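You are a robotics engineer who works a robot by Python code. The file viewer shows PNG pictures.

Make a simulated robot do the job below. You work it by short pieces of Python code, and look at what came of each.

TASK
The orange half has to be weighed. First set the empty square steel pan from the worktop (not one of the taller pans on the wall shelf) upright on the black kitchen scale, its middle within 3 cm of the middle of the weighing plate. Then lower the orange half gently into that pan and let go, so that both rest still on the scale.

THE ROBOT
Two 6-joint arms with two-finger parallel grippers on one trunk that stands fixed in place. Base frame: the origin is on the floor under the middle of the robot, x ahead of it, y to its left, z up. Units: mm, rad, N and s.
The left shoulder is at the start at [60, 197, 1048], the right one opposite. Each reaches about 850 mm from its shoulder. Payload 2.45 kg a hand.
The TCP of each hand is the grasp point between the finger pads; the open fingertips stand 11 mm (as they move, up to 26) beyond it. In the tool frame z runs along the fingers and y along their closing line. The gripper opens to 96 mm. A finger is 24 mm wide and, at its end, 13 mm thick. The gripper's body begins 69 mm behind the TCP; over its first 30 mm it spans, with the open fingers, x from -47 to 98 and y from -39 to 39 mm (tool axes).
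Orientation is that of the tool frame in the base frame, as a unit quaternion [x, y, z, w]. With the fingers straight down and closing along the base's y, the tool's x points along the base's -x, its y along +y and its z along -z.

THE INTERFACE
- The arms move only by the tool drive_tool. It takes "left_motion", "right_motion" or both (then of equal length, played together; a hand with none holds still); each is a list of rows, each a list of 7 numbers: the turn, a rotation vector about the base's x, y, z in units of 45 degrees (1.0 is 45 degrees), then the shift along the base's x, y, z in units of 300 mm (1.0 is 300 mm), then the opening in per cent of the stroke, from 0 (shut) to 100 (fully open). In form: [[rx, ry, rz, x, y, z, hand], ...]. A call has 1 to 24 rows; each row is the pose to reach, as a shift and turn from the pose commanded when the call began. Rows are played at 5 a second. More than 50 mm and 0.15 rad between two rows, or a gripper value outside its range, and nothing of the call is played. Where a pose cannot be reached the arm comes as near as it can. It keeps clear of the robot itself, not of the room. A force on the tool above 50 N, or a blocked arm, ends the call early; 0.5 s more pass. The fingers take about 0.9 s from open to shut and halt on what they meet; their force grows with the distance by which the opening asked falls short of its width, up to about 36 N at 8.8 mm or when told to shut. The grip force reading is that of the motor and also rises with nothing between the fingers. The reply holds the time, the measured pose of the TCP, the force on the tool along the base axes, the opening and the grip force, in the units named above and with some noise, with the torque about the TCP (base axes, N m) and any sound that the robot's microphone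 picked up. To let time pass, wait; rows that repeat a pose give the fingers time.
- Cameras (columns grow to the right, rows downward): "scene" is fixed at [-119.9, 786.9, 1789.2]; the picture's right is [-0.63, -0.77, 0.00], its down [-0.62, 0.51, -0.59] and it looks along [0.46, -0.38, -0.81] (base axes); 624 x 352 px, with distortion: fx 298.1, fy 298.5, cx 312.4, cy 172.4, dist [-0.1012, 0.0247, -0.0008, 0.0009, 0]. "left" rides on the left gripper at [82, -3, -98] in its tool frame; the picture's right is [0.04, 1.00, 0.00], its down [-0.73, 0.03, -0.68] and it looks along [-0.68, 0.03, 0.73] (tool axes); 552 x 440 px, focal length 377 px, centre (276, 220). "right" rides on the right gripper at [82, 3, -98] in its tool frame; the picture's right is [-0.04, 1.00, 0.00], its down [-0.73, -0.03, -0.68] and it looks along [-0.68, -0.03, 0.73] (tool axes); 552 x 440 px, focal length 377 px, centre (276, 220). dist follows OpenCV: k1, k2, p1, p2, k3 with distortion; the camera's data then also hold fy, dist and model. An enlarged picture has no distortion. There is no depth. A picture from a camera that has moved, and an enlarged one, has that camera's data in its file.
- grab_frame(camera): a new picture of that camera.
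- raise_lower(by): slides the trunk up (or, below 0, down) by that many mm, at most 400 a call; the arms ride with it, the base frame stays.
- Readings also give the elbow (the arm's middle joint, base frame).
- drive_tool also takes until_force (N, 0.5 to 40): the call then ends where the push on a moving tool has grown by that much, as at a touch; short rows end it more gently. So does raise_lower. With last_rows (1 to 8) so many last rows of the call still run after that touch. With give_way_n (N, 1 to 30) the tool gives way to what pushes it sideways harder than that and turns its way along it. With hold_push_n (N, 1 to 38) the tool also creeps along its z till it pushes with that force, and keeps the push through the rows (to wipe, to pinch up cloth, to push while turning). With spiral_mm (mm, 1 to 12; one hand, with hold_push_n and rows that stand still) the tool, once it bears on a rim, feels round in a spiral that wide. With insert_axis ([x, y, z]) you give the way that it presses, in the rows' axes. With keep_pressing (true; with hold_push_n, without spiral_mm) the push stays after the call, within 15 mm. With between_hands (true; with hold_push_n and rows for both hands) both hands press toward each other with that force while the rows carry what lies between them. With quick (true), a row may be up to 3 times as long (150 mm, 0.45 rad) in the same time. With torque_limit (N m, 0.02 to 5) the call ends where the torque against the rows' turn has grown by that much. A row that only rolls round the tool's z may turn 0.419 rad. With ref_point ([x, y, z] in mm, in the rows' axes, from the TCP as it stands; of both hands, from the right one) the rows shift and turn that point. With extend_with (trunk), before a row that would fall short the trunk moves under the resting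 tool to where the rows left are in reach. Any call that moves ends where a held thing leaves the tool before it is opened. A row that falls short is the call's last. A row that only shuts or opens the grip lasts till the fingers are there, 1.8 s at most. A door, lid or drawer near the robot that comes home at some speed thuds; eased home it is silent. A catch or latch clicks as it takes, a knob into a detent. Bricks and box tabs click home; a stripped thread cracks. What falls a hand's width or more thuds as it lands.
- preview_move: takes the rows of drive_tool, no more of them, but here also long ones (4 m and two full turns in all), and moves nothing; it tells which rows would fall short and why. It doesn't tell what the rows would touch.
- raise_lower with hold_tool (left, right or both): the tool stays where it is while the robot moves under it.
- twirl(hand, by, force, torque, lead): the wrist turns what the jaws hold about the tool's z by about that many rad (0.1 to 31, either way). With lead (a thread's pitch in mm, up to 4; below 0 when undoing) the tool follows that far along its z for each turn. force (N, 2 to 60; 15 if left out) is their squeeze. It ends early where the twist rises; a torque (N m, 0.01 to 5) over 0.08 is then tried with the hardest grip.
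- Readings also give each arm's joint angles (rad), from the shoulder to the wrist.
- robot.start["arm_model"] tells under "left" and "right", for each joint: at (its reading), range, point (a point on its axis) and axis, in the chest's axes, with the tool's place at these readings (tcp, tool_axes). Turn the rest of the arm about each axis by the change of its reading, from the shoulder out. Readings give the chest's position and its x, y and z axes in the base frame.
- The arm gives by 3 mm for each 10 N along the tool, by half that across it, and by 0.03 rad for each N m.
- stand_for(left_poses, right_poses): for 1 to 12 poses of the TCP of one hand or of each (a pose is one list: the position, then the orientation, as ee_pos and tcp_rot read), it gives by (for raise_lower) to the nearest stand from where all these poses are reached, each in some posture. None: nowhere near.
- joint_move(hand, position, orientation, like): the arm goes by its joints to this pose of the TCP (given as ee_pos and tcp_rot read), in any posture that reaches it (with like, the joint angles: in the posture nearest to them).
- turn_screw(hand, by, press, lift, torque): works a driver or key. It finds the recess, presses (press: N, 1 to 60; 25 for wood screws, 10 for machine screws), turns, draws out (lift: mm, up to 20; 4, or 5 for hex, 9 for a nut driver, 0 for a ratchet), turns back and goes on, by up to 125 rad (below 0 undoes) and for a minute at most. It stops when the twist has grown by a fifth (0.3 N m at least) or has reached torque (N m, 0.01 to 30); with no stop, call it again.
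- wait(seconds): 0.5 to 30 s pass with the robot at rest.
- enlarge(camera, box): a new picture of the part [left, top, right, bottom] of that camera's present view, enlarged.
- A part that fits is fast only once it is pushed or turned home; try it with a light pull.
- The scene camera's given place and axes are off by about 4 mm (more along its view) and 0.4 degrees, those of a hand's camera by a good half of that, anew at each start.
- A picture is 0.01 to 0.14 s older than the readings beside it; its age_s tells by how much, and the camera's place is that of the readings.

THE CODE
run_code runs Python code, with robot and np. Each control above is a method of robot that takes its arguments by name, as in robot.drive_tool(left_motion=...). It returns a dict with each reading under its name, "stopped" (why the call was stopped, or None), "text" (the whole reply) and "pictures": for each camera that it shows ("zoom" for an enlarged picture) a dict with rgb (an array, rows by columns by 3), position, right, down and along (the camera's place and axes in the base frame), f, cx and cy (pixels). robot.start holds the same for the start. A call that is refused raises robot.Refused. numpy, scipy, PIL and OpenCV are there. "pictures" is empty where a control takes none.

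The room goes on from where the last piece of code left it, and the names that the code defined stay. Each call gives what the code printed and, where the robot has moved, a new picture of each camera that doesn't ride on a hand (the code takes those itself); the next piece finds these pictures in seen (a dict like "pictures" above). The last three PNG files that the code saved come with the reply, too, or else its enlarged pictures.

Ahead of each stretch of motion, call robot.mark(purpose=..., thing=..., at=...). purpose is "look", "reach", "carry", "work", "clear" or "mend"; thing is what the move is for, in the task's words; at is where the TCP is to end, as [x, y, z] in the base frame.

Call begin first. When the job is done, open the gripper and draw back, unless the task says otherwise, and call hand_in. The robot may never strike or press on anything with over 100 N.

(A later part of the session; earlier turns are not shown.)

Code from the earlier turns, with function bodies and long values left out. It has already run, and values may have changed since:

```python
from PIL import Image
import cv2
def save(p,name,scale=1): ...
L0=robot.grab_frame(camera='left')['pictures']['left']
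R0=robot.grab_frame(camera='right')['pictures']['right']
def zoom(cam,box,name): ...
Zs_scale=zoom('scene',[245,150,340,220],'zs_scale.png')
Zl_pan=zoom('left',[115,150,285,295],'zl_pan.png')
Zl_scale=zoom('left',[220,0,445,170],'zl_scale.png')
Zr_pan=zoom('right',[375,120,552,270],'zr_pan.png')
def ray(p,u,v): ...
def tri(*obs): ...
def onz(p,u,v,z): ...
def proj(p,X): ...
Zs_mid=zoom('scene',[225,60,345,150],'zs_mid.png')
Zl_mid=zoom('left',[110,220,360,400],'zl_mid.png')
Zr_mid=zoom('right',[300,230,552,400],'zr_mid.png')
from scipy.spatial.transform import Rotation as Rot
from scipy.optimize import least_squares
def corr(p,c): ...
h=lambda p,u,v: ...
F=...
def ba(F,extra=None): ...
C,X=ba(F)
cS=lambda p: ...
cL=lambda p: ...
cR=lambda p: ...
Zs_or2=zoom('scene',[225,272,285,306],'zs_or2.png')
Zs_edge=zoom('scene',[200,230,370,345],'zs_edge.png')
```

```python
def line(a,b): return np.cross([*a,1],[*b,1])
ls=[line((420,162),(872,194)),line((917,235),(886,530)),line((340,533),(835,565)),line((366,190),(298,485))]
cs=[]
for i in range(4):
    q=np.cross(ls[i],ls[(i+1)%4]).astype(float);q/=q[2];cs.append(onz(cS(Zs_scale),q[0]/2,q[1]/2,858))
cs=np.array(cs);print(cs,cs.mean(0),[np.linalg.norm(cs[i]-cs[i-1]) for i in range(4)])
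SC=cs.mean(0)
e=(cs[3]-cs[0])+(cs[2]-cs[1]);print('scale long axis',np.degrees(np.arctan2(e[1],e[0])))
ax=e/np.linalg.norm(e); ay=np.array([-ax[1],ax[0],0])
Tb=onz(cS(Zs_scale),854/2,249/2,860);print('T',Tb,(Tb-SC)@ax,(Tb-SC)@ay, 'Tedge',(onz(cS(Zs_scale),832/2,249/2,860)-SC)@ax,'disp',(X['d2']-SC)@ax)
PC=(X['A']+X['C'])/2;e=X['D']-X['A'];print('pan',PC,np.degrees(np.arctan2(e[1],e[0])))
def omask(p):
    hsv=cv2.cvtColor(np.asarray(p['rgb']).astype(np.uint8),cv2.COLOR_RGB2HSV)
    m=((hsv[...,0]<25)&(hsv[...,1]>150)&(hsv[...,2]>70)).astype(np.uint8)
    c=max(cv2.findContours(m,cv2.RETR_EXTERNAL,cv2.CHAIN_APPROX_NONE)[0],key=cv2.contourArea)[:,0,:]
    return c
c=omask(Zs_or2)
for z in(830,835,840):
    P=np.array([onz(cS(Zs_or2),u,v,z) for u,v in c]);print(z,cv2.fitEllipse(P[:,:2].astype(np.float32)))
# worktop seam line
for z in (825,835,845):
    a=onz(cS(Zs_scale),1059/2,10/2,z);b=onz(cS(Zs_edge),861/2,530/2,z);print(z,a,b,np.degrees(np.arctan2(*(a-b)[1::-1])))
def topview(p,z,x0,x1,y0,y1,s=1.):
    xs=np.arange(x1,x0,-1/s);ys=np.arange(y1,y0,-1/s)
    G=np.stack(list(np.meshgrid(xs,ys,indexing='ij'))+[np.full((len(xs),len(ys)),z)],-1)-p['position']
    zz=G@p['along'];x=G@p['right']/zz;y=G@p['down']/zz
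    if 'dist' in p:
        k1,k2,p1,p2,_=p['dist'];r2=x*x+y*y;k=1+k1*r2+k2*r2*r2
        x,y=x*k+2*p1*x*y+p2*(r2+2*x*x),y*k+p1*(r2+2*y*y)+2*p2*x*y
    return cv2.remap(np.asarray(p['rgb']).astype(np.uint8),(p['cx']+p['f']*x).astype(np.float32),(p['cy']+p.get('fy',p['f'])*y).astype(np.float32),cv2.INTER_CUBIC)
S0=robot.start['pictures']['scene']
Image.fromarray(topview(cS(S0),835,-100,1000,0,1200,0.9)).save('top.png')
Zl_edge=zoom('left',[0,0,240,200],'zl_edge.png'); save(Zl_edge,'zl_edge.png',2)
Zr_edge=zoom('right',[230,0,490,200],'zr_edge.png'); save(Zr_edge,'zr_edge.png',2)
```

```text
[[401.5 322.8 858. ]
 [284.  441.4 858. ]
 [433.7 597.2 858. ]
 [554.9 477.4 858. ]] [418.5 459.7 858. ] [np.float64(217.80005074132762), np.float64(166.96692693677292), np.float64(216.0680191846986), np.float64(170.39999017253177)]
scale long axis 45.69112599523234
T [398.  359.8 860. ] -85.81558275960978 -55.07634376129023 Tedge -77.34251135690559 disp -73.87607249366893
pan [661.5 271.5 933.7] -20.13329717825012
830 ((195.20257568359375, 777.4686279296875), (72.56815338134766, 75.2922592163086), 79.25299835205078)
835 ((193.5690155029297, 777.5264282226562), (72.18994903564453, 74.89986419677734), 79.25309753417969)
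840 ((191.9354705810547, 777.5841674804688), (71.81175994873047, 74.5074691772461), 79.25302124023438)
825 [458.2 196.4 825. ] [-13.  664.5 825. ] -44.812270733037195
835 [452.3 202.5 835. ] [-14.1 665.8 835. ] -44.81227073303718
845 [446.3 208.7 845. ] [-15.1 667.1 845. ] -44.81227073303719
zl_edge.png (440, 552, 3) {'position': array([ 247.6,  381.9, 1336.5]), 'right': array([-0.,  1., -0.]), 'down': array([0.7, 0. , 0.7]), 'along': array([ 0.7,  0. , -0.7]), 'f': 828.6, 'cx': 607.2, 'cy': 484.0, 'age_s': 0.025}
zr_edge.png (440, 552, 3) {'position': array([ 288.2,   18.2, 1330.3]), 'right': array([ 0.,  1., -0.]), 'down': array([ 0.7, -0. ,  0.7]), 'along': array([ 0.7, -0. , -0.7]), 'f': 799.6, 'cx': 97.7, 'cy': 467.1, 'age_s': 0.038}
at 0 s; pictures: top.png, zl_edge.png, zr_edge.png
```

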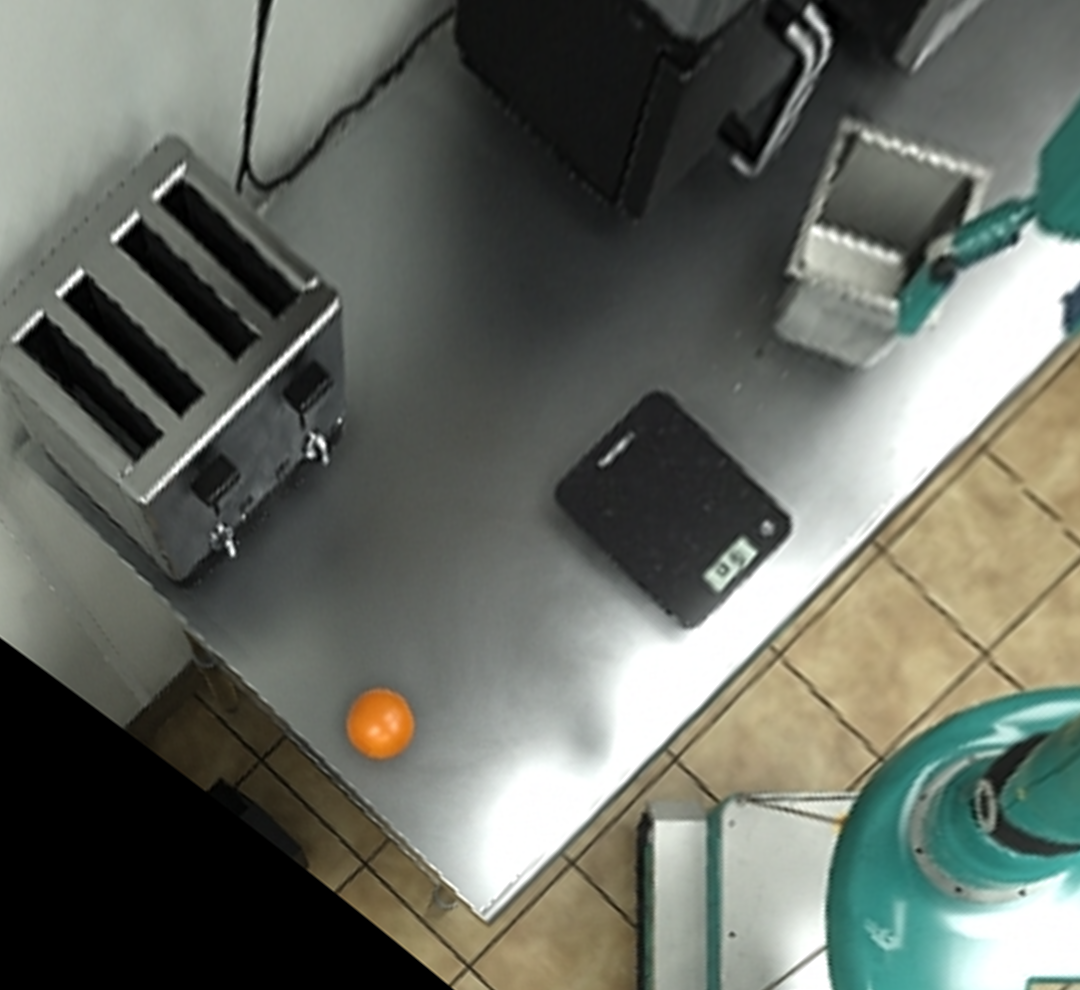

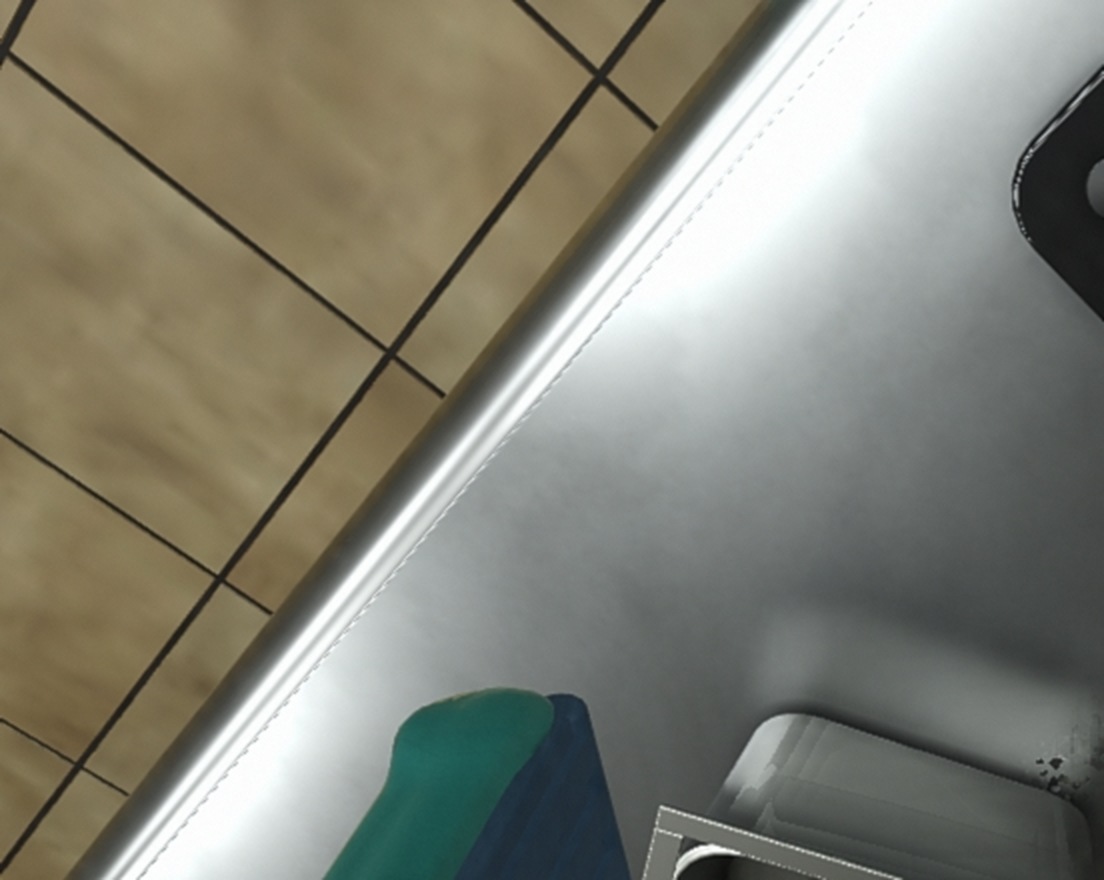

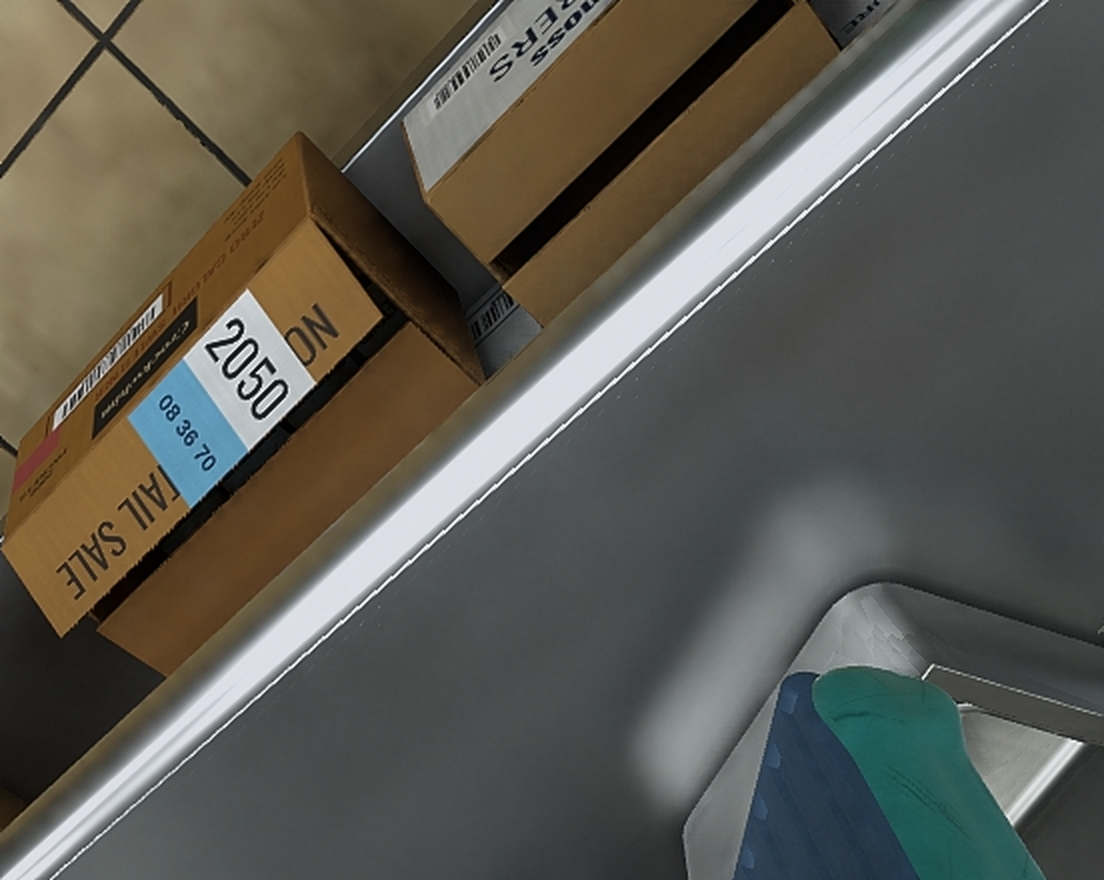

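```python
n45=np.array([1,1,0])/2**.5
for z in (825,835,845):
    print(z,'R',[round(onz(cR(Zr_edge),u/2,v/2,z)@n45,1) for u,v in[(1046,0),(52,878)]],'L',[round(onz(cL(Zl_edge),u/2,v/2,z)@n45,1) for u,v in[(872,0),(140,878)]],'S',round(onz(cS(Zs_scale),1059/2,5,z)@n45,1),round(onz(cS(Zs_edge),861/2,265,z)@n45,1))
for u,v in[(600,77),(390,353),(220,578),(78,765),(5,50)]: print('L',u,v,onz(cL(Zl_edge),u/2,v/2,0))
print('R',onz(cR(Zr_edge),105/2,19,0))
for u,v in[(400,157),(313,269),(160,169),(99,278),(242,34)]: print('R',u,v,onz(cR(R0),u/2,v/2,0))
for u,v in[(1136,130),(1122,468)]: print('S',u,v,onz(cS(Zs_scale),u/2,v/2,0))
for u,v in[(1085,578),(1093,391),(1099,224)]: print('S',u,v,onz(cS(Zs_mid),u/2,v/2,0))
```

```text
825 R [np.float64(468.7), np.float64(469.7)] L [np.float64(462.1), np.float64(462.6)] S 462.9 460.7
835 R [np.float64(463.7), np.float64(464.7)] L [np.float64(461.8), np.float64(462.2)] S 463.0 460.8
845 R [np.float64(458.7), np.float64(459.7)] L [np.float64(461.4), np.float64(461.9)] S 463.1 461.0
L 600 77 [607.2 -59.7   0. ]
L 390 353 [ 821.4 -274.5    0. ]
L 220 578 [1036.1 -488.8    0. ]
L 78 765 [1251.5 -704.4    0. ]
L 5 50 [ 607.2 -488.5    0. ]
R [606.4 -60.3   0. ]
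R 400 157 [ 821.2 -273.2    0. ]
R 313 269 [1038.3 -486.2   -0. ]
R 160 169 [ 825.4 -710.3    0. ]
R 99 278 [1041.  -920.7    0. ]
R 242 34 [ 612.2 -491.5    0. ]
S 1136 130 [ 824.2 -274.8    0. ]
S 1122 468 [608.4 -60.6   0. ]
S 1085 578 [1040.4 -490.9    0. ]
S 1093 391 [1252.8 -702.3   -0. ]
S 1099 224 [1471.1 -917.4   -0. ]
at 0 s; pictures: none, as the robot has not moved
```

```python
F.update({
'f1':[('L',)+h(Zl_edge,600,77),('R',)+h(Zr_edge,105,38),('S',)+h(Zs_scale,1122,468)],
'f2':[('L',)+h(Zl_edge,390,353),('R',)+h(R0,400,157),('S',)+h(Zs_scale,1136,130)],
'f3':[('L',)+h(Zl_edge,220,578),('R',)+h(R0,313,269),('S',)+h(Zs_mid,1085,578)],
'f4':[('L',)+h(Zl_edge,78,765),('S',)+h(Zs_mid,1093,391)],
'cap':[('L',)+h(L0,1028,545),('S',)+h(Zs_mid,815,437)]})
C,X=ba(F)
for z in (830,835,840,845):
    print(z,'R',[round(onz(cR(Zr_edge),u/2,v/2,z)@n45,1) for u,v in[(1046,0),(52,878)]],'L',[round(onz(cL(Zl_edge),u/2,v/2,z)@n45,1) for u,v in[(872,0),(140,878)]])
tcp0=np.array(robot.start['left_ee_pos']);R0l=Rot.from_quat(robot.start['left_tcp_rot'])
print('cap in tool',R0l.inv().apply(X['cap']-tcp0))
def onx(p,u,v,x):
    o,d=ray(p,u,v);return o+d*(x-o[0])/d[0]
for u,v in [(1028,545),(1086,575),(50,520)]: print(R0l.inv().apply(onx(cL(L0),u/2,v/2,X['cap'][0]+(2 if u==1086 else 0))-tcp0))
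PC=(X['A']+X['C'])/2;pu=X['D']-X['A'];pu[2]=0;pu/=np.linalg.norm(pu);pv=np.array([-pu[1],pu[0],0]);zr=PC[2]
for u,v in[(249,202),(279,243),(880,426),(700,780),(182,648),(470,301),(565,330),(232,440),(785,607),(460,716),(460,727)]:
    q=onz(cL(Zl_pan),u/2,v/2,zr)-PC;print(u,v,round(q@pu,1),round(q@pv,1))
print('bottom near edge',[( (onz(cL(Zl_pan),620/2,126/2,z)-PC)@pu).round(1) for z in(838,843,848)],[( (onz(cR(Zr_pan),600/2,148/2,z)-PC)@pu).round(1) for z in(838,843,848)])
Zs_g=zoom('scene',[295,55,370,135],'zs_g.png'); save(Zs_g,'zs_g.png',2)
Zs_g2=zoom('scene',[375,0,450,65],'zs_g2.png'); save(Zs_g2,'zs_g2.png',2)
```

```text
[2.1 2.1 0.4] [0.34, -0.25, -0.14]
[-0.  -1.  -1.6] [-0.19, 0.14, 0.16]
[-0.8  0.2  1.4] [0.28, -0.08, 0.04]
A [556.7 224.9 934.5] sd [2.7 2.1 3.2] [('L', [0.3, 0.1]), ('R', [-0.3, -0.2]), ('S', [0.4, 0.3])]
B [611.2 374.  934.4] sd [2.9 2.2 3.2] [('L', [-0.3, -0.1]), ('R', [0.3, 0.3]), ('S', [-0.1, -0.3])]
C [764.4 318.  934.5] sd [3.7 2.4 3.2] [('L', [-0.3, -0.0]), ('S', [-0.2, 0.6])]
D [709.8 168.8 934.5] sd [3.4 2.3 3.2] [('L', [0.2, 0.2]), ('R', [0.0, -0.1]), ('S', [0.2, -0.3])]
d1 [371.9 368.2 857.9] sd [2.3 2.2 3.6] [('L', [0.1, -0.2]), ('S', [-0.1, -0.4])]
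d2 [388.6 385.1 857.9] sd [2.4 2.2 3.6] [('L', [-0.0, -0.1]), ('S', [-0.1, -0.1])]
H [468.3 536.3 857.8] sd [2.7 2.5 3.6] [('L', [0.1, 0.1]), ('S', [0.2, -0.0])]
r [496.9 507.2 858. ] sd [2.8 2.4 3.6] [('L', [-0.3, -0.2]), ('S', [-0.5, 0.2])]
oven [883.5 206.3 864.8] sd [4.7 2.6 4. ] [('L', [-0.2, -0.1]), ('R', [0.1, -0.2]), ('S', [-0.3, -0.3])]
h1 [780.3 401.6 997.5] sd [3.7 2.4 3.1] [('L', [0.1, -0.0]), ('R', [0.0, -0.5]), ('S', [-0.2, -0.9])]
h2 [795.5 385.7 998. ] sd [3.8 2.4 3.1] [('L', [0.3, -0.1]), ('R', [-0.1, 0.4]), ('S', [0.4, 0.2])]
h3 [780.3 401.8 874.7] sd [4.5 2.6 4.3] [('L', [-0.1, 0.2]), ('S', [0.1, 0.3])]
win [931.7 153.2 934.2] sd [5.2 2.7 3.7] [('L', [-0.0, -0.3]), ('R', [0.0, 0.3])]
panel [ 760.3  462.8 1061.7] sd [3.9 2.5 3. ] [('L', [-0.1, 0.1]), ('S', [-0.0, 0.2])]
f1 [605.5 -58.7   5.3] sd [ 5.1  4.7 11.9] [('L', [-0.1, -0.3]), ('R', [0.0, 0.1]), ('S', [-0.2, -0.0])]
f2 [ 817.1 -269.5   10.9] sd [ 8.   7.7 15.5] [('L', [0.2, 0.1]), ('R', [-0.0, 0.0]), ('S', [0.3, 0.0])]
f3 [1024.1 -475.5   22.2] sd [12.5 12.2 19.7] [('L', [-0.2, 0.4]), ('R', [0.1, -0.4]), ('S', [-0.0, 0.3])]
f4 [1303.5 -760.6  -68.3] sd [140.  151.2 184.8] [('L', [0.0, 0.1]), ('S', [0.1, 0.0])]
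cap [ 319.6  444.2 1273.3] sd [1.9 2.  2. ] [('L', [-0.0, 0.1]), ('S', [0.1, 0.2])]
830 R [np.float64(466.5), np.float64(467.6)] L [np.float64(461.6), np.float64(462.2)]
835 R [np.float64(464.0), np.float64(465.1)] L [np.float64(461.4), np.float64(462.0)]
840 R [np.float64(461.5), np.float64(462.6)] L [np.float64(461.2), np.float64(461.8)]
845 R [np.float64(459.0), np.float64(460.0)] L [np.float64(461.1), np.float64(461.7)]
cap in tool [ 10.   60.6 -35.1]
[ 10.   60.6 -35. ]
[  8.   67.6 -38. ]
[ 10.  -61.4 -35.7]
249 202 -81.5 -79.5
279 243 -72.6 -71.4
880 426 -72.2 70.9
700 780 72.6 71.0
182 648 72.6 -70.5
470 301 -72.5 -28.3
565 330 -72.4 -6.2
232 440 -7.9 -71.0
785 607 -3.4 70.2
460 716 71.4 3.1
460 727 75.9 4.1
bottom near edge [np.float64(-61.6), np.float64(-65.3), np.float64(-68.9)] [np.float64(-62.0), np.float64(-64.0), np.float64(-66.1)]
zs_g.png (350, 624, 3) {'position': array([-119.9,  786.9, 1789.2]), 'right': array([-0.6, -0.8,  0. ]), 'down': array([-0.6,  0.5, -0.6]), 'along': array([ 0.5, -0.4, -0.8]), 'f': 1272.7, 'cx': 224.4, 'cy': 509.8, 'age_s': 0.055}
zs_g2.png (350, 624, 3) {'position': array([-119.9,  786.9, 1789.2]), 'right': array([-0.6, -0.8,  0. ]), 'down': array([-0.6,  0.5, -0.6]), 'along': array([ 0.5, -0.4, -0.8]), 'f': 1445.5, 'cx': -193.2, 'cy': 878.5, 'age_s': 0.055}
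at 0 s; pictures: zs_g.png, zs_g2.png
```

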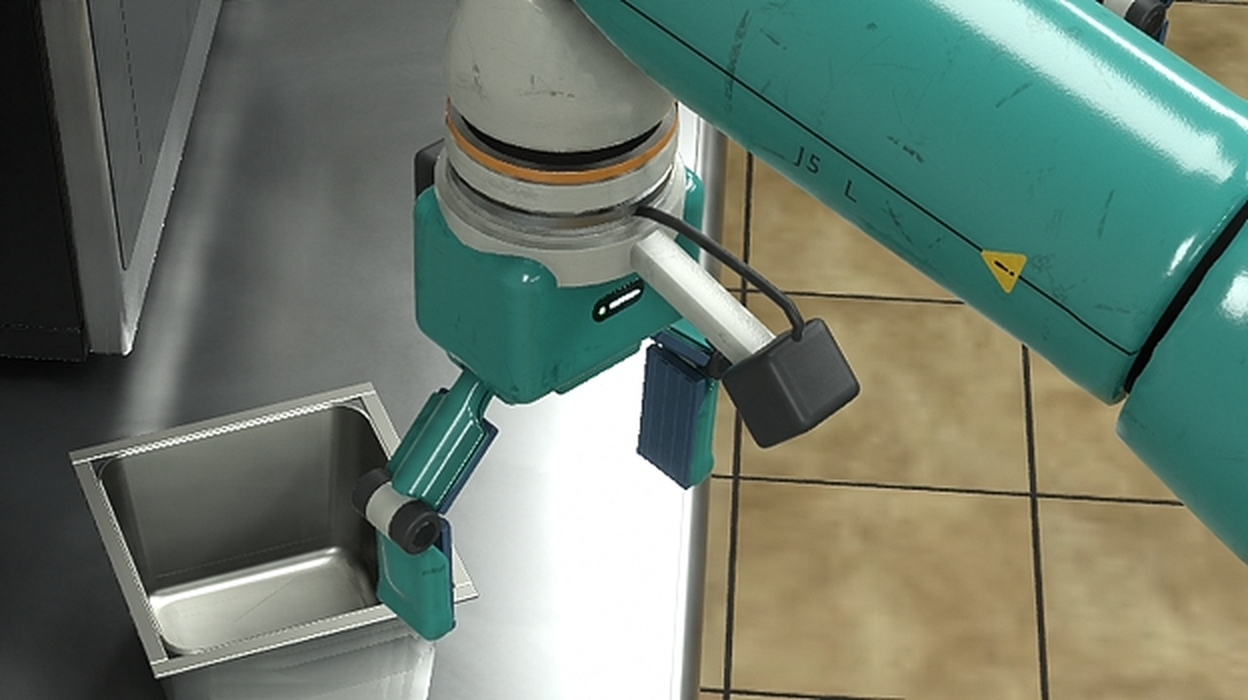

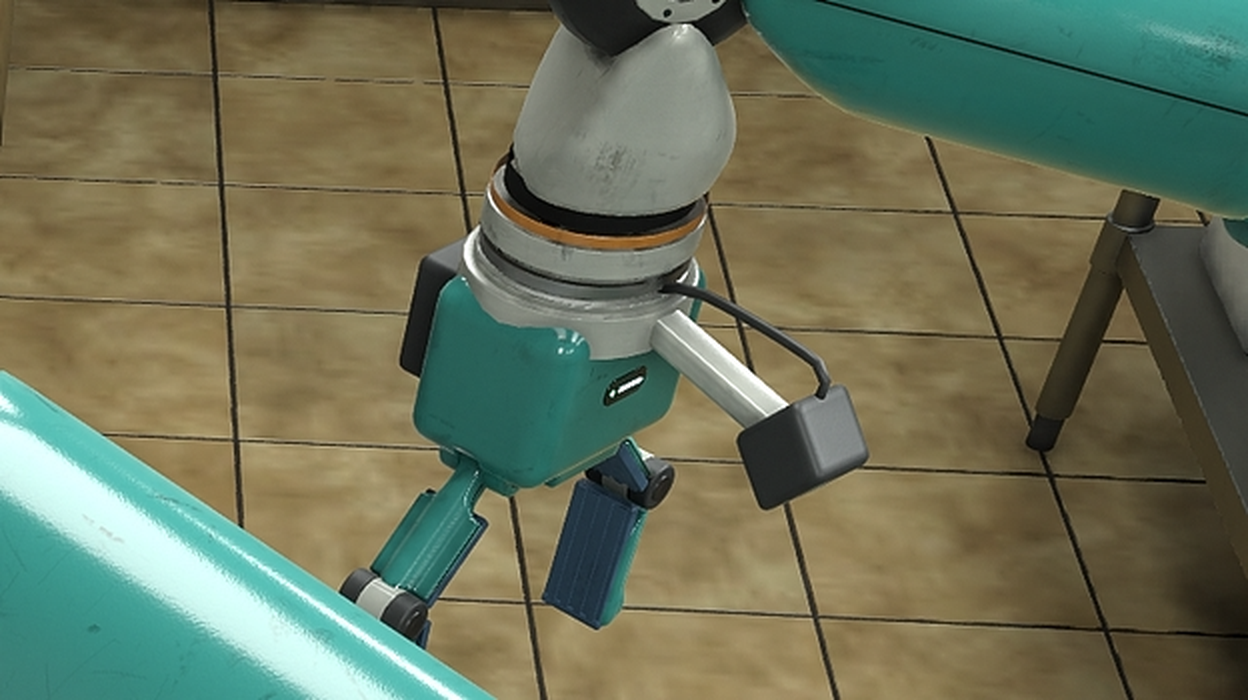

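```python
def ony(p,u,v,y):
    o,d=ray(p,u,v);return o+d*(y-o[1])/d[1]
for u,v in[(647,343),(703,385),(690,487),(638,452)]: print('pad',R0l.inv().apply(ony(cS(Zs_g),u/2,v/2,tcp0[1]-48)-tcp0))
for u,v in[(832,338),(793,440),(868,622),(925,530)]: print('padL',R0l.inv().apply(ony(cL(L0),u/2,v/2,tcp0[1]+48)-tcp0))
for u,v in[(262,318),(291,425),(208,606),(152,508)]: print('padL',R0l.inv().apply(ony(cL(L0),u/2,v/2,tcp0[1]-48)-tcp0))
DOWN=Rot.from_quat([0,1,0,0]);Z=np.array([0,0,1.])
def yawR(a): return Rot.from_euler('z',a,degrees=True)
state=dict(robot.start)
def cur(): return np.array(state['left_ee_pos'],float),Rot.from_quat(state['left_tcp_rot'])
def rows_from(poses,base=None):
    p0,r0=base or cur()
    return [[*((r*r0.inv()).as_rotvec()/(np.pi/4)),*((np.array(p)-p0)/300),float(g)] for p,r,g in poses]
def ease(t): return 0.5-0.5*np.cos(np.pi*np.clip(t,0,1))
def bez(ctrl,n,prof=ease):
    from math import comb
    ctrl=np.array(ctrl,float);k=len(ctrl)-1;t=np.linspace(0,1,400)
    P=sum(comb(k,i)*((1-t)**(k-i)*t**i)[:,None]*ctrl[i] for i in range(k+1))
    s=np.r_[0,np.cumsum(np.linalg.norm(np.diff(P,axis=0),axis=1))];s/=s[-1]
    f=prof(np.arange(1,n+1)/n)
    return np.stack([np.interp(f,s,P[:,j]) for j in range(3)],1),f
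def slerp(a,b,f): return Rot.from_rotvec((b*a.inv()).as_rotvec()*f)*a
def chk(rows):
    a=np.vstack([np.zeros(7),rows]);print('max step mm',np.linalg.norm(np.diff(a[:,3:6],axis=0),axis=1).max()*300,'rad',np.linalg.norm(np.diff(a[:,:3],axis=0),axis=1).max()*np.pi/4)
def show(r):
    for k in('t','stopped','left_ee_pos','left_tcp_rot','left_force','left_moment','left_opening','left_grasp_force','left_joint angles','chest position'): print(k,r.get(k) if not isinstance(r.get(k),np.ndarray) else r.get(k).tolist())
    print([l for l in r['text'].split('\n') if not l.startswith(('left_','right_','chest','t:','trunk'))])
def go(rows,**kw):
    r=robot.drive_tool(left_motion=[[float(x) for x in q] for q in rows],**kw);state.update(r);show(r);return r
pyaw=np.degrees(np.arctan2(pu[1],pu[0]))
TH=np.radians(16)
Rg=Rot.from_rotvec(pu*TH)*yawR(pyaw)*DOWN
zt=Rg.apply(Z);print('zt.pv',zt@pv)
Pg=PC-75*pv-0.5*Z+4*zt;Ppre=Pg-75*zt;print(Pg,Ppre)
p0,r0=cur()
P,f=bez([p0,p0+0.5*(Ppre-p0)+[0,0,50],Ppre-80*zt,Ppre],16)
rows1=rows_from([(p,slerp(r0,Rg,k),100-55*k) for p,k in zip(P,f)]);chk(rows1)
print(robot.preview_move(left_motion=[[float(x) for x in q] for q in rows1+rows_from([(Pg,Rg,45)])])['text'])
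Rpl=yawR(-44.3-pyaw)*Rg
seq=[(Ppre,Rg,45),(Pg,Rg,0),(Pg+60*Z,Rg,0),([372,412,1000],Rpl,0),([372,412,948],Rpl,0),([360,400,1040],Rpl,45),([192,777,980],DOWN,100),([192,777,860],DOWN,100),([250,700,1020],DOWN,100),([424,465,1020],DOWN,100),([424,465,880],DOWN,100)]
print(robot.preview_move(left_motion=[[float(x) for x in q] for q in rows_from(seq)])['text'])
```

```text
pad [-12.5 -48.  -33.9]
pad [ 13.2 -48.  -33.7]
pad [ 11.6 -48.    8.8]
pad [-13.3 -48.   10.8]
padL [ 9.4 48.  10.6]
padL [-15.5  48.   11.7]
padL [-11.7  48.  -32.4]
padL [ 10.1  48.  -33.1]
padL [ 10.9 -48.    8.1]
padL [-13.1 -48.    8.6]
padL [ -9.5 -48.  -34.2]
padL [ 13.2 -48.  -36. ]
zt.pv 0.27563735581699916
[635.1 202.1 930.2] [ 628.   182.6 1002.3]
max step mm 43.54988245649277 rad 0.04369831452386747
every row is in reach
every row is in reach
at 0 s; pictures: scene
```

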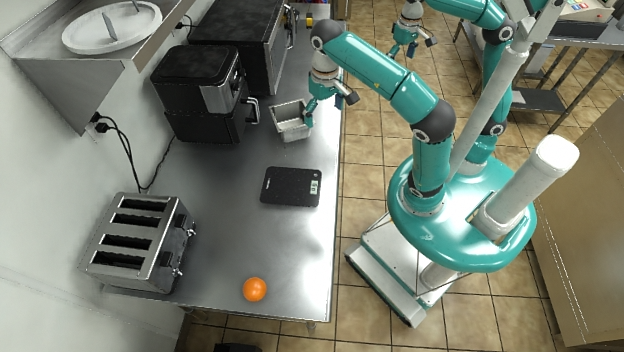

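```python
Pg=PC-75*pv-0.5*Z+8*zt
robot.mark(purpose='reach',thing='square steel pan',at=Pg.tolist())
r=go(rows1)
L1=robot.grab_frame(camera='left')['pictures']['left']
def overlay(p,pts,name,s=2):
    im=cv2.resize(np.asarray(p['rgb']).astype(np.uint8),None,fx=s,fy=s,interpolation=cv2.INTER_CUBIC)
    for q in pts:
        u,v=proj(p,q)*s;cv2.circle(im,(int(round(u)),int(round(v))),4,(255,0,0),1)
    Image.fromarray(im).save(name)
overlay(cL(L1),[X[k] for k in 'ABCD']+[PC-75*pv],'l1.png')
print([(k,(proj(cL(L1),X[k])*2).round()) for k in 'ABCD'])
```

```text
t 3.7
stopped None
left_ee_pos [630.0, 180.5, 1001.7]
left_tcp_rot [0.172, 0.975, 0.137, 0.025]
left_force [0.4, -0.4, 0.0]
left_moment [0.0, 0.01, -0.01]
left_opening 44.1
left_grasp_force 0.1
left_joint angles [-0.227, 0.871, 0.0, 1.014, -0.635, 1.347, 0.033]
chest position [1.2, -0.1, 1047.3]
["left joints allow a turn about the tool's z of: [2.967, -2.967]"]
[('A', array([ 566., -265.])), ('B', array([1298., -222.])), ('C', array([969., 390.])), ('D', array([536., 461.]))]
at 4 s; pictures: scene, l1.png
```

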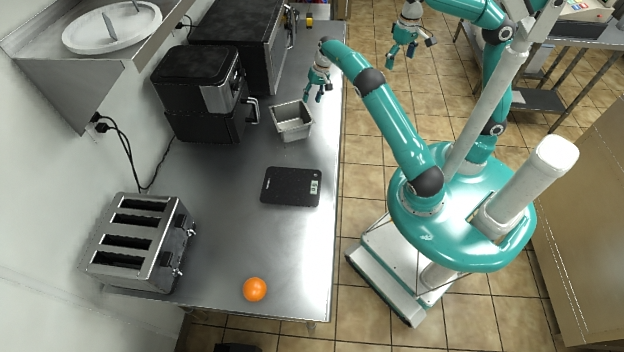

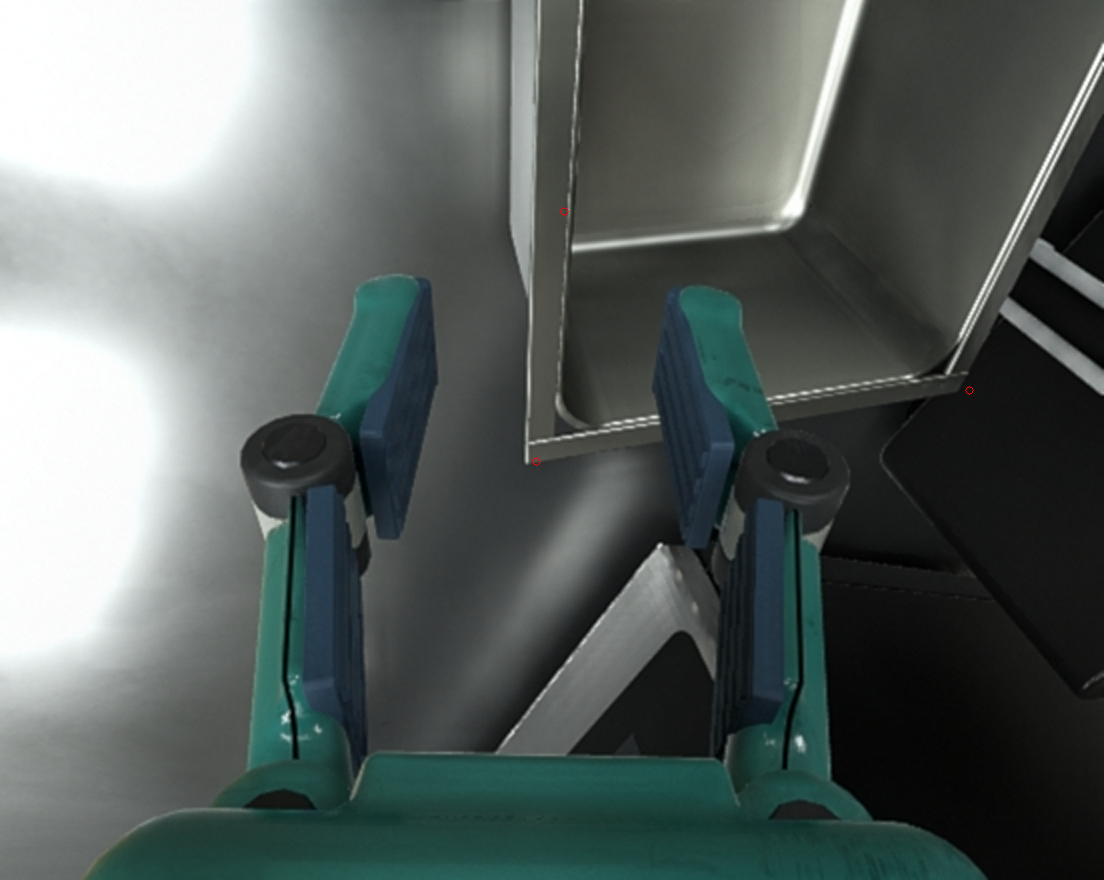

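```python
def camR(p): return np.stack([p['right'],p['down'],p['along']],1)
CLc=np.r_[camR(L0).T@C[1][:3],camR(L0).T@C[1][3:]]
def cL(p):
    M=camR(p);return corr(p,np.r_[M@CLc[:3],M@CLc[3:]])
for i in range(3):
    r=robot.grab_frame(camera='left');print(list(r.keys()),r['pictures']['left']['position'],r.get('left_ee_pos'))
p1,r1=cur()
def tool_on(p,u,v,axis,val,pose=None):
    pp,rr=pose or cur();o,d=ray(p,u,v);o=rr.inv().apply(o-pp);d=rr.inv().apply(d);return o+d*(val-o[axis])/d[axis]
for u,v in[(292,443),(798,459)]: print('cap',tool_on(cL(L1),u/2,v/2,0,10))
print('D',tri((cL(L1),527/2,463/2),(cL(Zl_pan),71,330),(cR(Zr_pan),62,360)),X['D'])
print('C',tri((cL(L1),960/2,391/2),(cL(Zl_pan),360,403)),X['C'])
for u,v in[(540,0),(583,0),(533,230),(570,230),(527,463),(960,391)]:
    q=onz(cL(L1),u/2,v/2,934.5);print(((q-PC)@pu).round(1),((q-PC)@pv).round(1),r1.inv().apply(q-p1))
```

```text
['stopped', 'text', 'taken', 'pictures'] [ 541.6  181.8 1094.6] None
['stopped', 'text', 'taken', 'pictures'] [ 541.6  181.8 1094.6] None
['stopped', 'text', 'taken', 'pictures'] [ 541.6  181.8 1094.6] None
cap [ 10.  -37.2 -18.8]
cap [ 10.   34.4 -18.6]
D (array([709.2, 168. , 934.6]), [1.5, 0.8, 0.7]) [709.8 168.8 934.5]
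C (array([767.5, 317.7, 931.5]), [0.6, 0.6]) [764.4 318.  934.5]
-44.4 -81.9 [47.1 -5.  68.4]
-44.3 -73.2 [46.9  3.4 70.8]
3.6 -82.0 [-1.  -5.2 68.4]
4.5 -72.9 [-1.9  3.6 71. ]
80.9 -81.9 [-78.2  -5.2  68.5]
80.6 75.8 [-78.2 146.3 112. ]
at 4 s; pictures: none, as the robot has not moved
```

```python
Pg=p1+r1.apply([0,0,77])
P,f=bez([p1,Pg],6)
poses=[(p,r1,45-13*k) for p,k in zip(P,f)]+[(Pg,r1,0)]
rows=rows_from(poses);chk(rows)
robot.mark(purpose='reach',thing='square steel pan',at=Pg.tolist())
r=go(rows)
L2=robot.grab_frame(camera='left')['pictures']['left']
overlay(cL(L2),[X[k] for k in 'ABCD'],'l2.png')
Zs2=robot.enlarge(camera='scene',box=[245,70,350,150])['pictures']['zoom']
overlay(cS(Zs2),[X[k] for k in 'ABCD'],'zs2.png')
```

```text
max step mm 19.25000000000004 rad 0.0
t 6.9
stopped None
left_ee_pos [635.6, 202.2, 928.3]
left_tcp_rot [0.174, 0.975, 0.136, 0.023]
left_force [-0.2, -0.3, -2.6]
left_moment [-0.08, 0.05, -0.08]
left_opening 9.6
left_grasp_force 35.4
left_joint angles [-0.145, 0.93, 0.0, 1.115, -0.675, 1.178, 0.068]
chest position [1.5, 0.0, 1047.2]
["left joints allow a turn about the tool's z of: [2.967, -2.793]"]
at 7 s; pictures: scene, l2.png, zs2.png
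```

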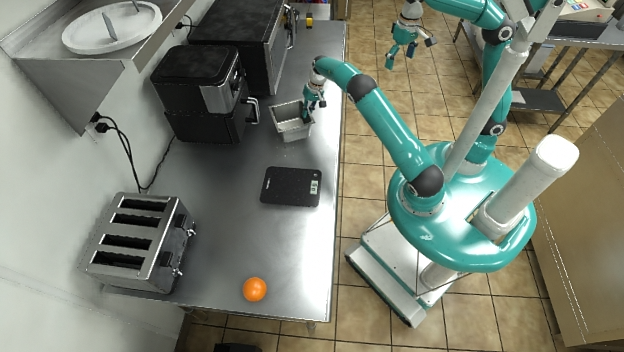

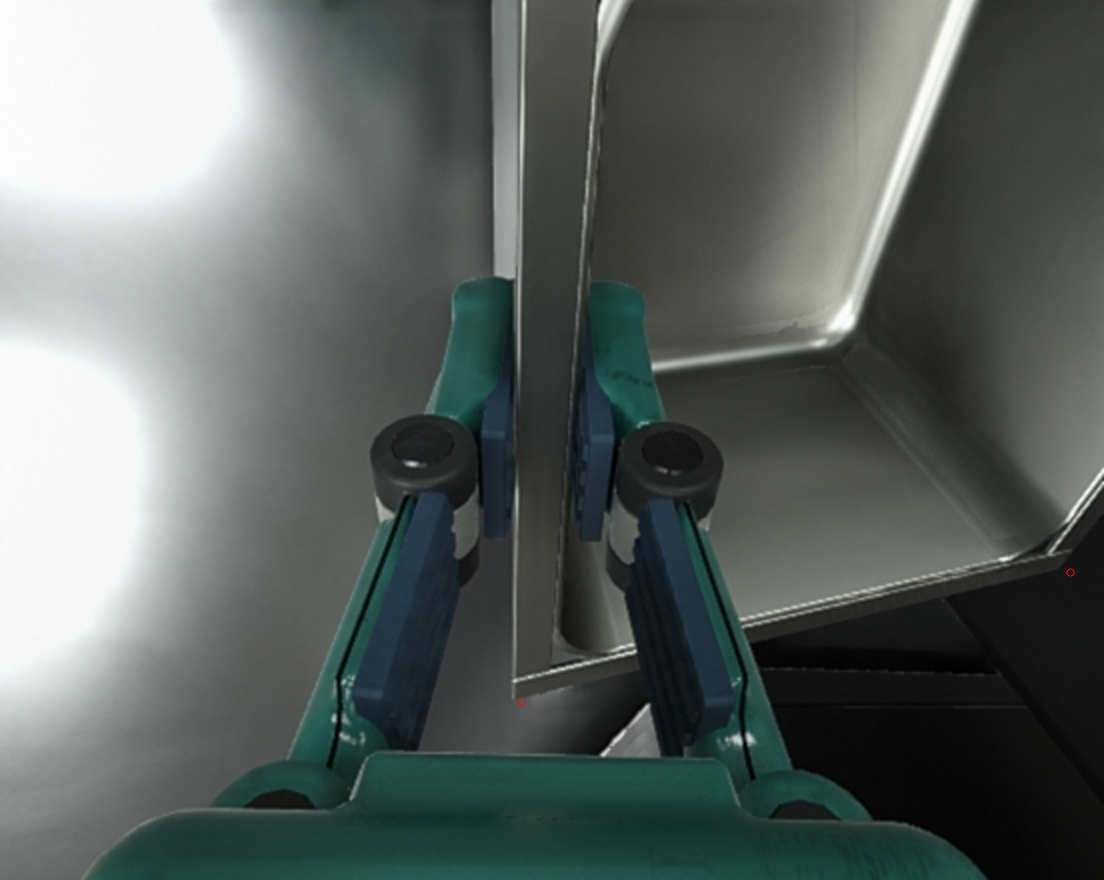

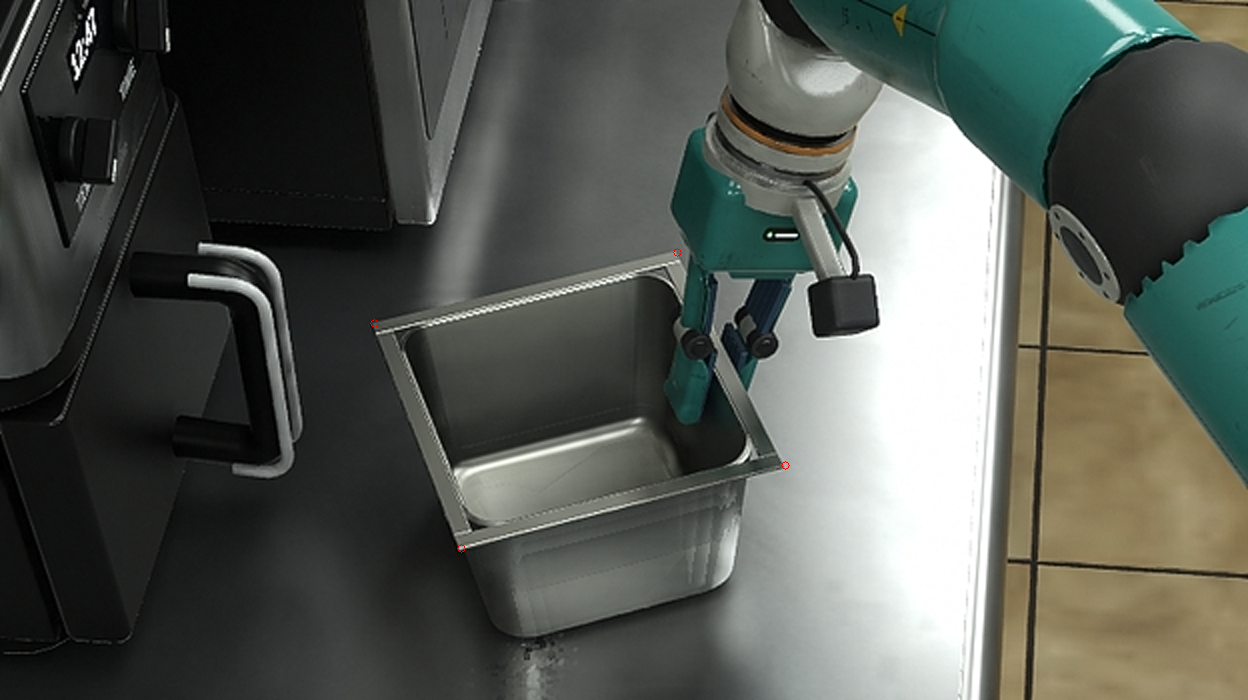

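```python
p2,r2=cur()
dy=yawR(-44.3-pyaw)
PT=SC+8*ax
Ppl=np.r_[(PT+dy.apply(p2-PC))[:2],p2[2]+18];Rpl=dy*r2;print(Ppl)
Ph=Ppl+32*Z
P,f=bez([p2,p2+120*Z,Ph+65*Z,Ph],20)
rows=rows_from([(p,slerp(r2,Rpl,ease((k-0.06)/0.88)),0) for p,k in zip(P,f)]);chk(rows)
robot.mark(purpose='carry',thing='square steel pan',at=Ppl.tolist())
r=go(rows)
p3,r3=cur()
Xn={k:p3+(r3*r2.inv()).apply(X[k]-p2) for k in 'ABCD'}
L3=robot.grab_frame(camera='left')['pictures']['left']
overlay(cL(L3),Xn.values(),'l3.png')
Zs3=robot.enlarge(camera='scene',box=[235,130,350,220])['pictures']['zoom']
overlay(cS(Zs3),Xn.values(),'zs3.png');print(Xn)
```

```text
[373.  412.5 946.3]
max step mm 30.845575541274293 rad 0.0581597364219989
t 11.2
stopped None
left_ee_pos [371.0, 414.3, 983.7]
left_tcp_rot [0.374, 0.916, 0.133, 0.059]
left_force [-0.9, -1.3, 4.3]
left_moment [0.11, -0.31, 0.0]
left_opening 9.6
left_grasp_force 35.9
left_joint angles [0.393, -0.003, 0.0, 2.192, -0.724, 0.648, -0.682]
chest position [-0.9, -1.2, 1046.4]
["left joints allow a turn about the tool's z of: [2.269, -3.665]"]
{'A': array([308.3, 467.4, 988.9]), 'B': array([419.2, 580.9, 991.2]), 'C': array([535.8, 466.9, 993.1]), 'D': array([424.8, 353.4, 990.7])}
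at 11 s; pictures: scene, l3.png, zs3.png
```

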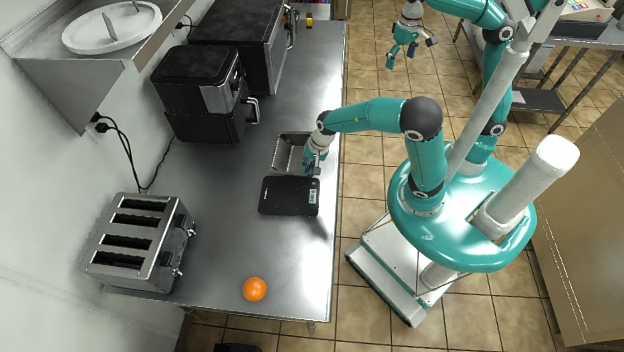

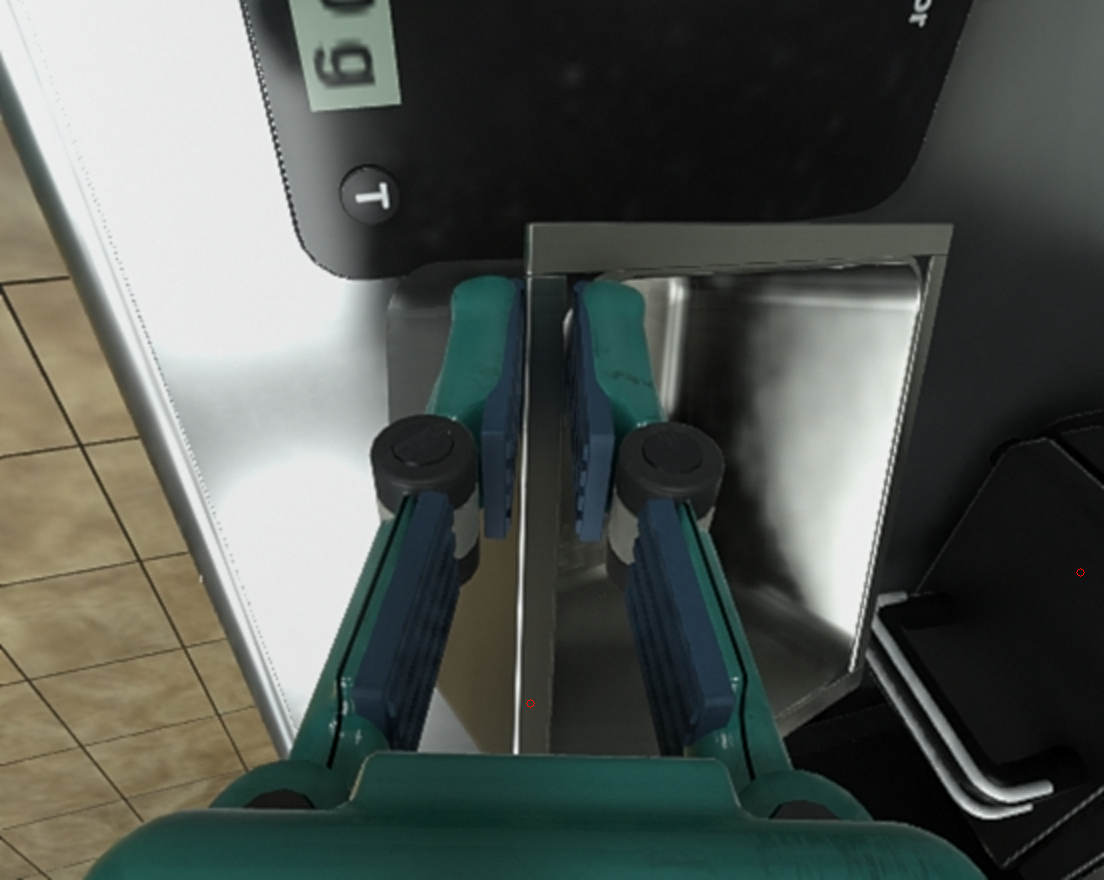

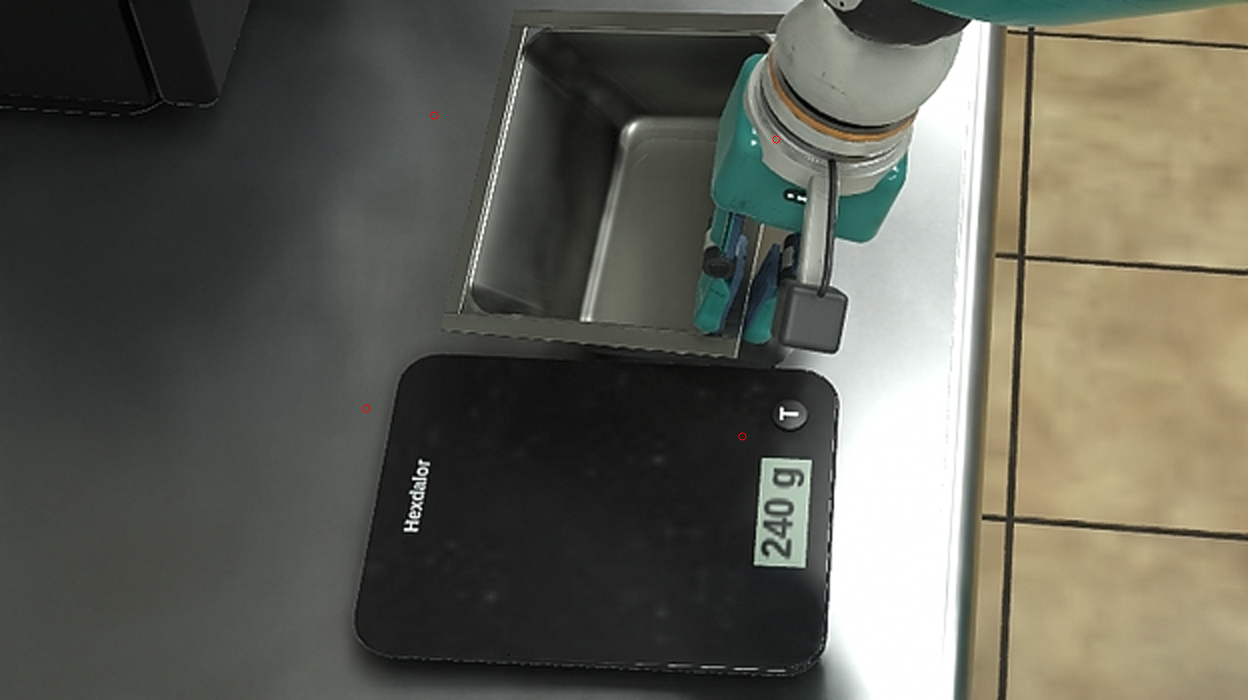

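```python
print(r['text'])
obs={'A':[(cL(L3),528/2,224/2),(cS(Zs3),737/2,358/2)],'B':[(cL(L3),953/2,225/2),(cS(Zs3),441/2,329/2)],'C':[(cL(L3),862/2,682/2),(cS(Zs3),514/2,11/2)]}
for k in obs:
    q,e=tri(*obs[k]);print(k,q,e,'tool',r3.inv().apply(q-p3))
PM={'A':np.array([-81.5,-79.4,0]),'B':np.array([-81.5,79.4,0]),'C':np.array([81.5,79.4,0]),'D':np.array([81.5,-79.4,0])}
def fitpan(obs,x0):
    def res(x):
        R=Rot.from_rotvec(x[3:]);return np.concatenate([proj(p,x[:3]+R.apply(PM[k]))-[u,v] for k in obs for p,u,v in obs[k]])
    s=least_squares(res,x0,x_scale=[1,1,1,.01,.01,.01]);print('res',s.fun.round(1));return s.x[:3],Rot.from_rotvec(s.x[3:])
pc,pr=fitpan(obs,np.r_[450,400,940,0,0,-0.77]);print(pc,pr.as_euler('ZYX',degrees=True))
for k in PM: print(k,pc+pr.apply(PM[k]),'tool',r3.inv().apply(pc+pr.apply(PM[k])-p3),'bottom',pc+pr.apply(np.sign(PM[k])*[63,61,0]+[0,0,-93]))
print('d1',onz(cS(Zs3),812/2,461/2,858),X['d1'],'H',onz(cS(Zs3),411/2,531/2,858),X['H'])
print('d1 tri',tri((cL(L3),311/2,111/2),(cS(Zs3),812/2,461/2)),'d2',tri((cL(L3),400/2,103/2),(cS(Zs3),762/2,458/2)))
Zs3b=zoom('scene',[262,122,335,190],'a.png');save(Zs3b,'a.png',2)
Zl3b=zoom('left',[170,90,370,290],'b.png');save(Zl3b,'b.png',2)
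R3=robot.grab_frame(camera='right')['pictures']['right'];save(R3,'c.png',2)
```

```text
t: 11.2
left_ee_pos: [371.0, 414.3, 983.7]
left_tcp_rot: [0.374, 0.916, 0.133, 0.059]
left_force: [-0.9, -1.3, 4.3]
left_moment: [0.11, -0.31, 0.0]
left_opening: 9.6
left_grasp_force: 35.9
left_joint angles: [0.393, -0.003, 0.0, 2.192, -0.724, 0.648, -0.682]
left_elbow: [90.0, 325.9, 1360.0]
right_ee_pos: [370.5, 13.8, 1232.7]
right_tcp_rot: [0.0, 1.0, -0.001, 0.0]
right_force: [0.8, -0.8, 0.6]
right_moment: [0.0, 0.01, 0.04]
right_opening: 95.9
right_grasp_force: 0.0
right_joint angles: [-0.829, 0.436, 0.0, 1.18, -0.239, 1.782, 0.81]
right_elbow: [175.1, -177.0, 1364.3]
left joints allow a turn about the tool's z of: [2.269, -3.665]
trunk travel left (down, up): [-523.0, 67.0]
chest position: [-0.9, -1.2, 1046.4]
chest axes: [[1.0, 0.0, 0.0001], [0.0, 1.0, 0.0005], [-0.0001, -0.0005, 1.0]]
A [359.7 428.7 953.2] [1.4, 1.4] tool [18.4 -6.5 29.8]
B [491.1 506.6 905.4] [1.2, 1.2] tool [-20.3 121.1 118.3]
C [586.1 388.3 969.7] [0.0, 0.0] tool [-171.6  122.1   52.8]
res [ 0.7  0.9  1.1  2.6  0.2  1.7  0.4  1.4  0.8 -0.2  0.7  1.3]
[471.6 408.9 960.8] [-51.7 -23.6 -18. ]
A [359.9 428.3 950.7] tool [18.  -7.3 32.1] bottom [385.  378.5 871.8]
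B [490.6 506.6 905.7] tool [-20.  120.8 117.9] bottom [485.4 438.6 837.3]
C [583.2 389.4 970.9] tool [-168.7  121.4   51.3] bottom [557.  348.1 887.7]
D [ 452.6  311.1 1015.9] tool [-130.8   -6.8  -34.5] bottom [456.6 287.9 922.2]
d1 [345.1 397.7 858. ] [371.9 368.2 857.9] H [435.9 568.9 858. ] [468.3 536.3 857.8]
d1 tri (array([342.7, 398.3, 861.7]), [1.1, 1.1]) d2 (array([359.5, 415.1, 860. ]), [1.5, 1.5])
a.png (350, 624, 3) {'position': array([-119.9,  786.9, 1789.2]), 'right': array([-0.6, -0.8,  0. ]), 'down': array([-0.6,  0.5, -0.6]), 'along': array([ 0.5, -0.4, -0.8]), 'f': 1529.0, 'cx': 383.8, 'cy': 259.4, 'age_s': 0.051}
b.png (440, 552, 3) {'position': array([ 289.3,  449.2, 1074.7]), 'right': array([0.6, 0.7, 0.3]), 'down': array([ 0.4, -0.6,  0.7]), 'along': array([ 0.7, -0.3, -0.7]), 'f': 828.6, 'cx': 289.2, 'cy': 286.0, 'age_s': 0.054}
at 11 s; pictures: a.png, b.png, c.png
```

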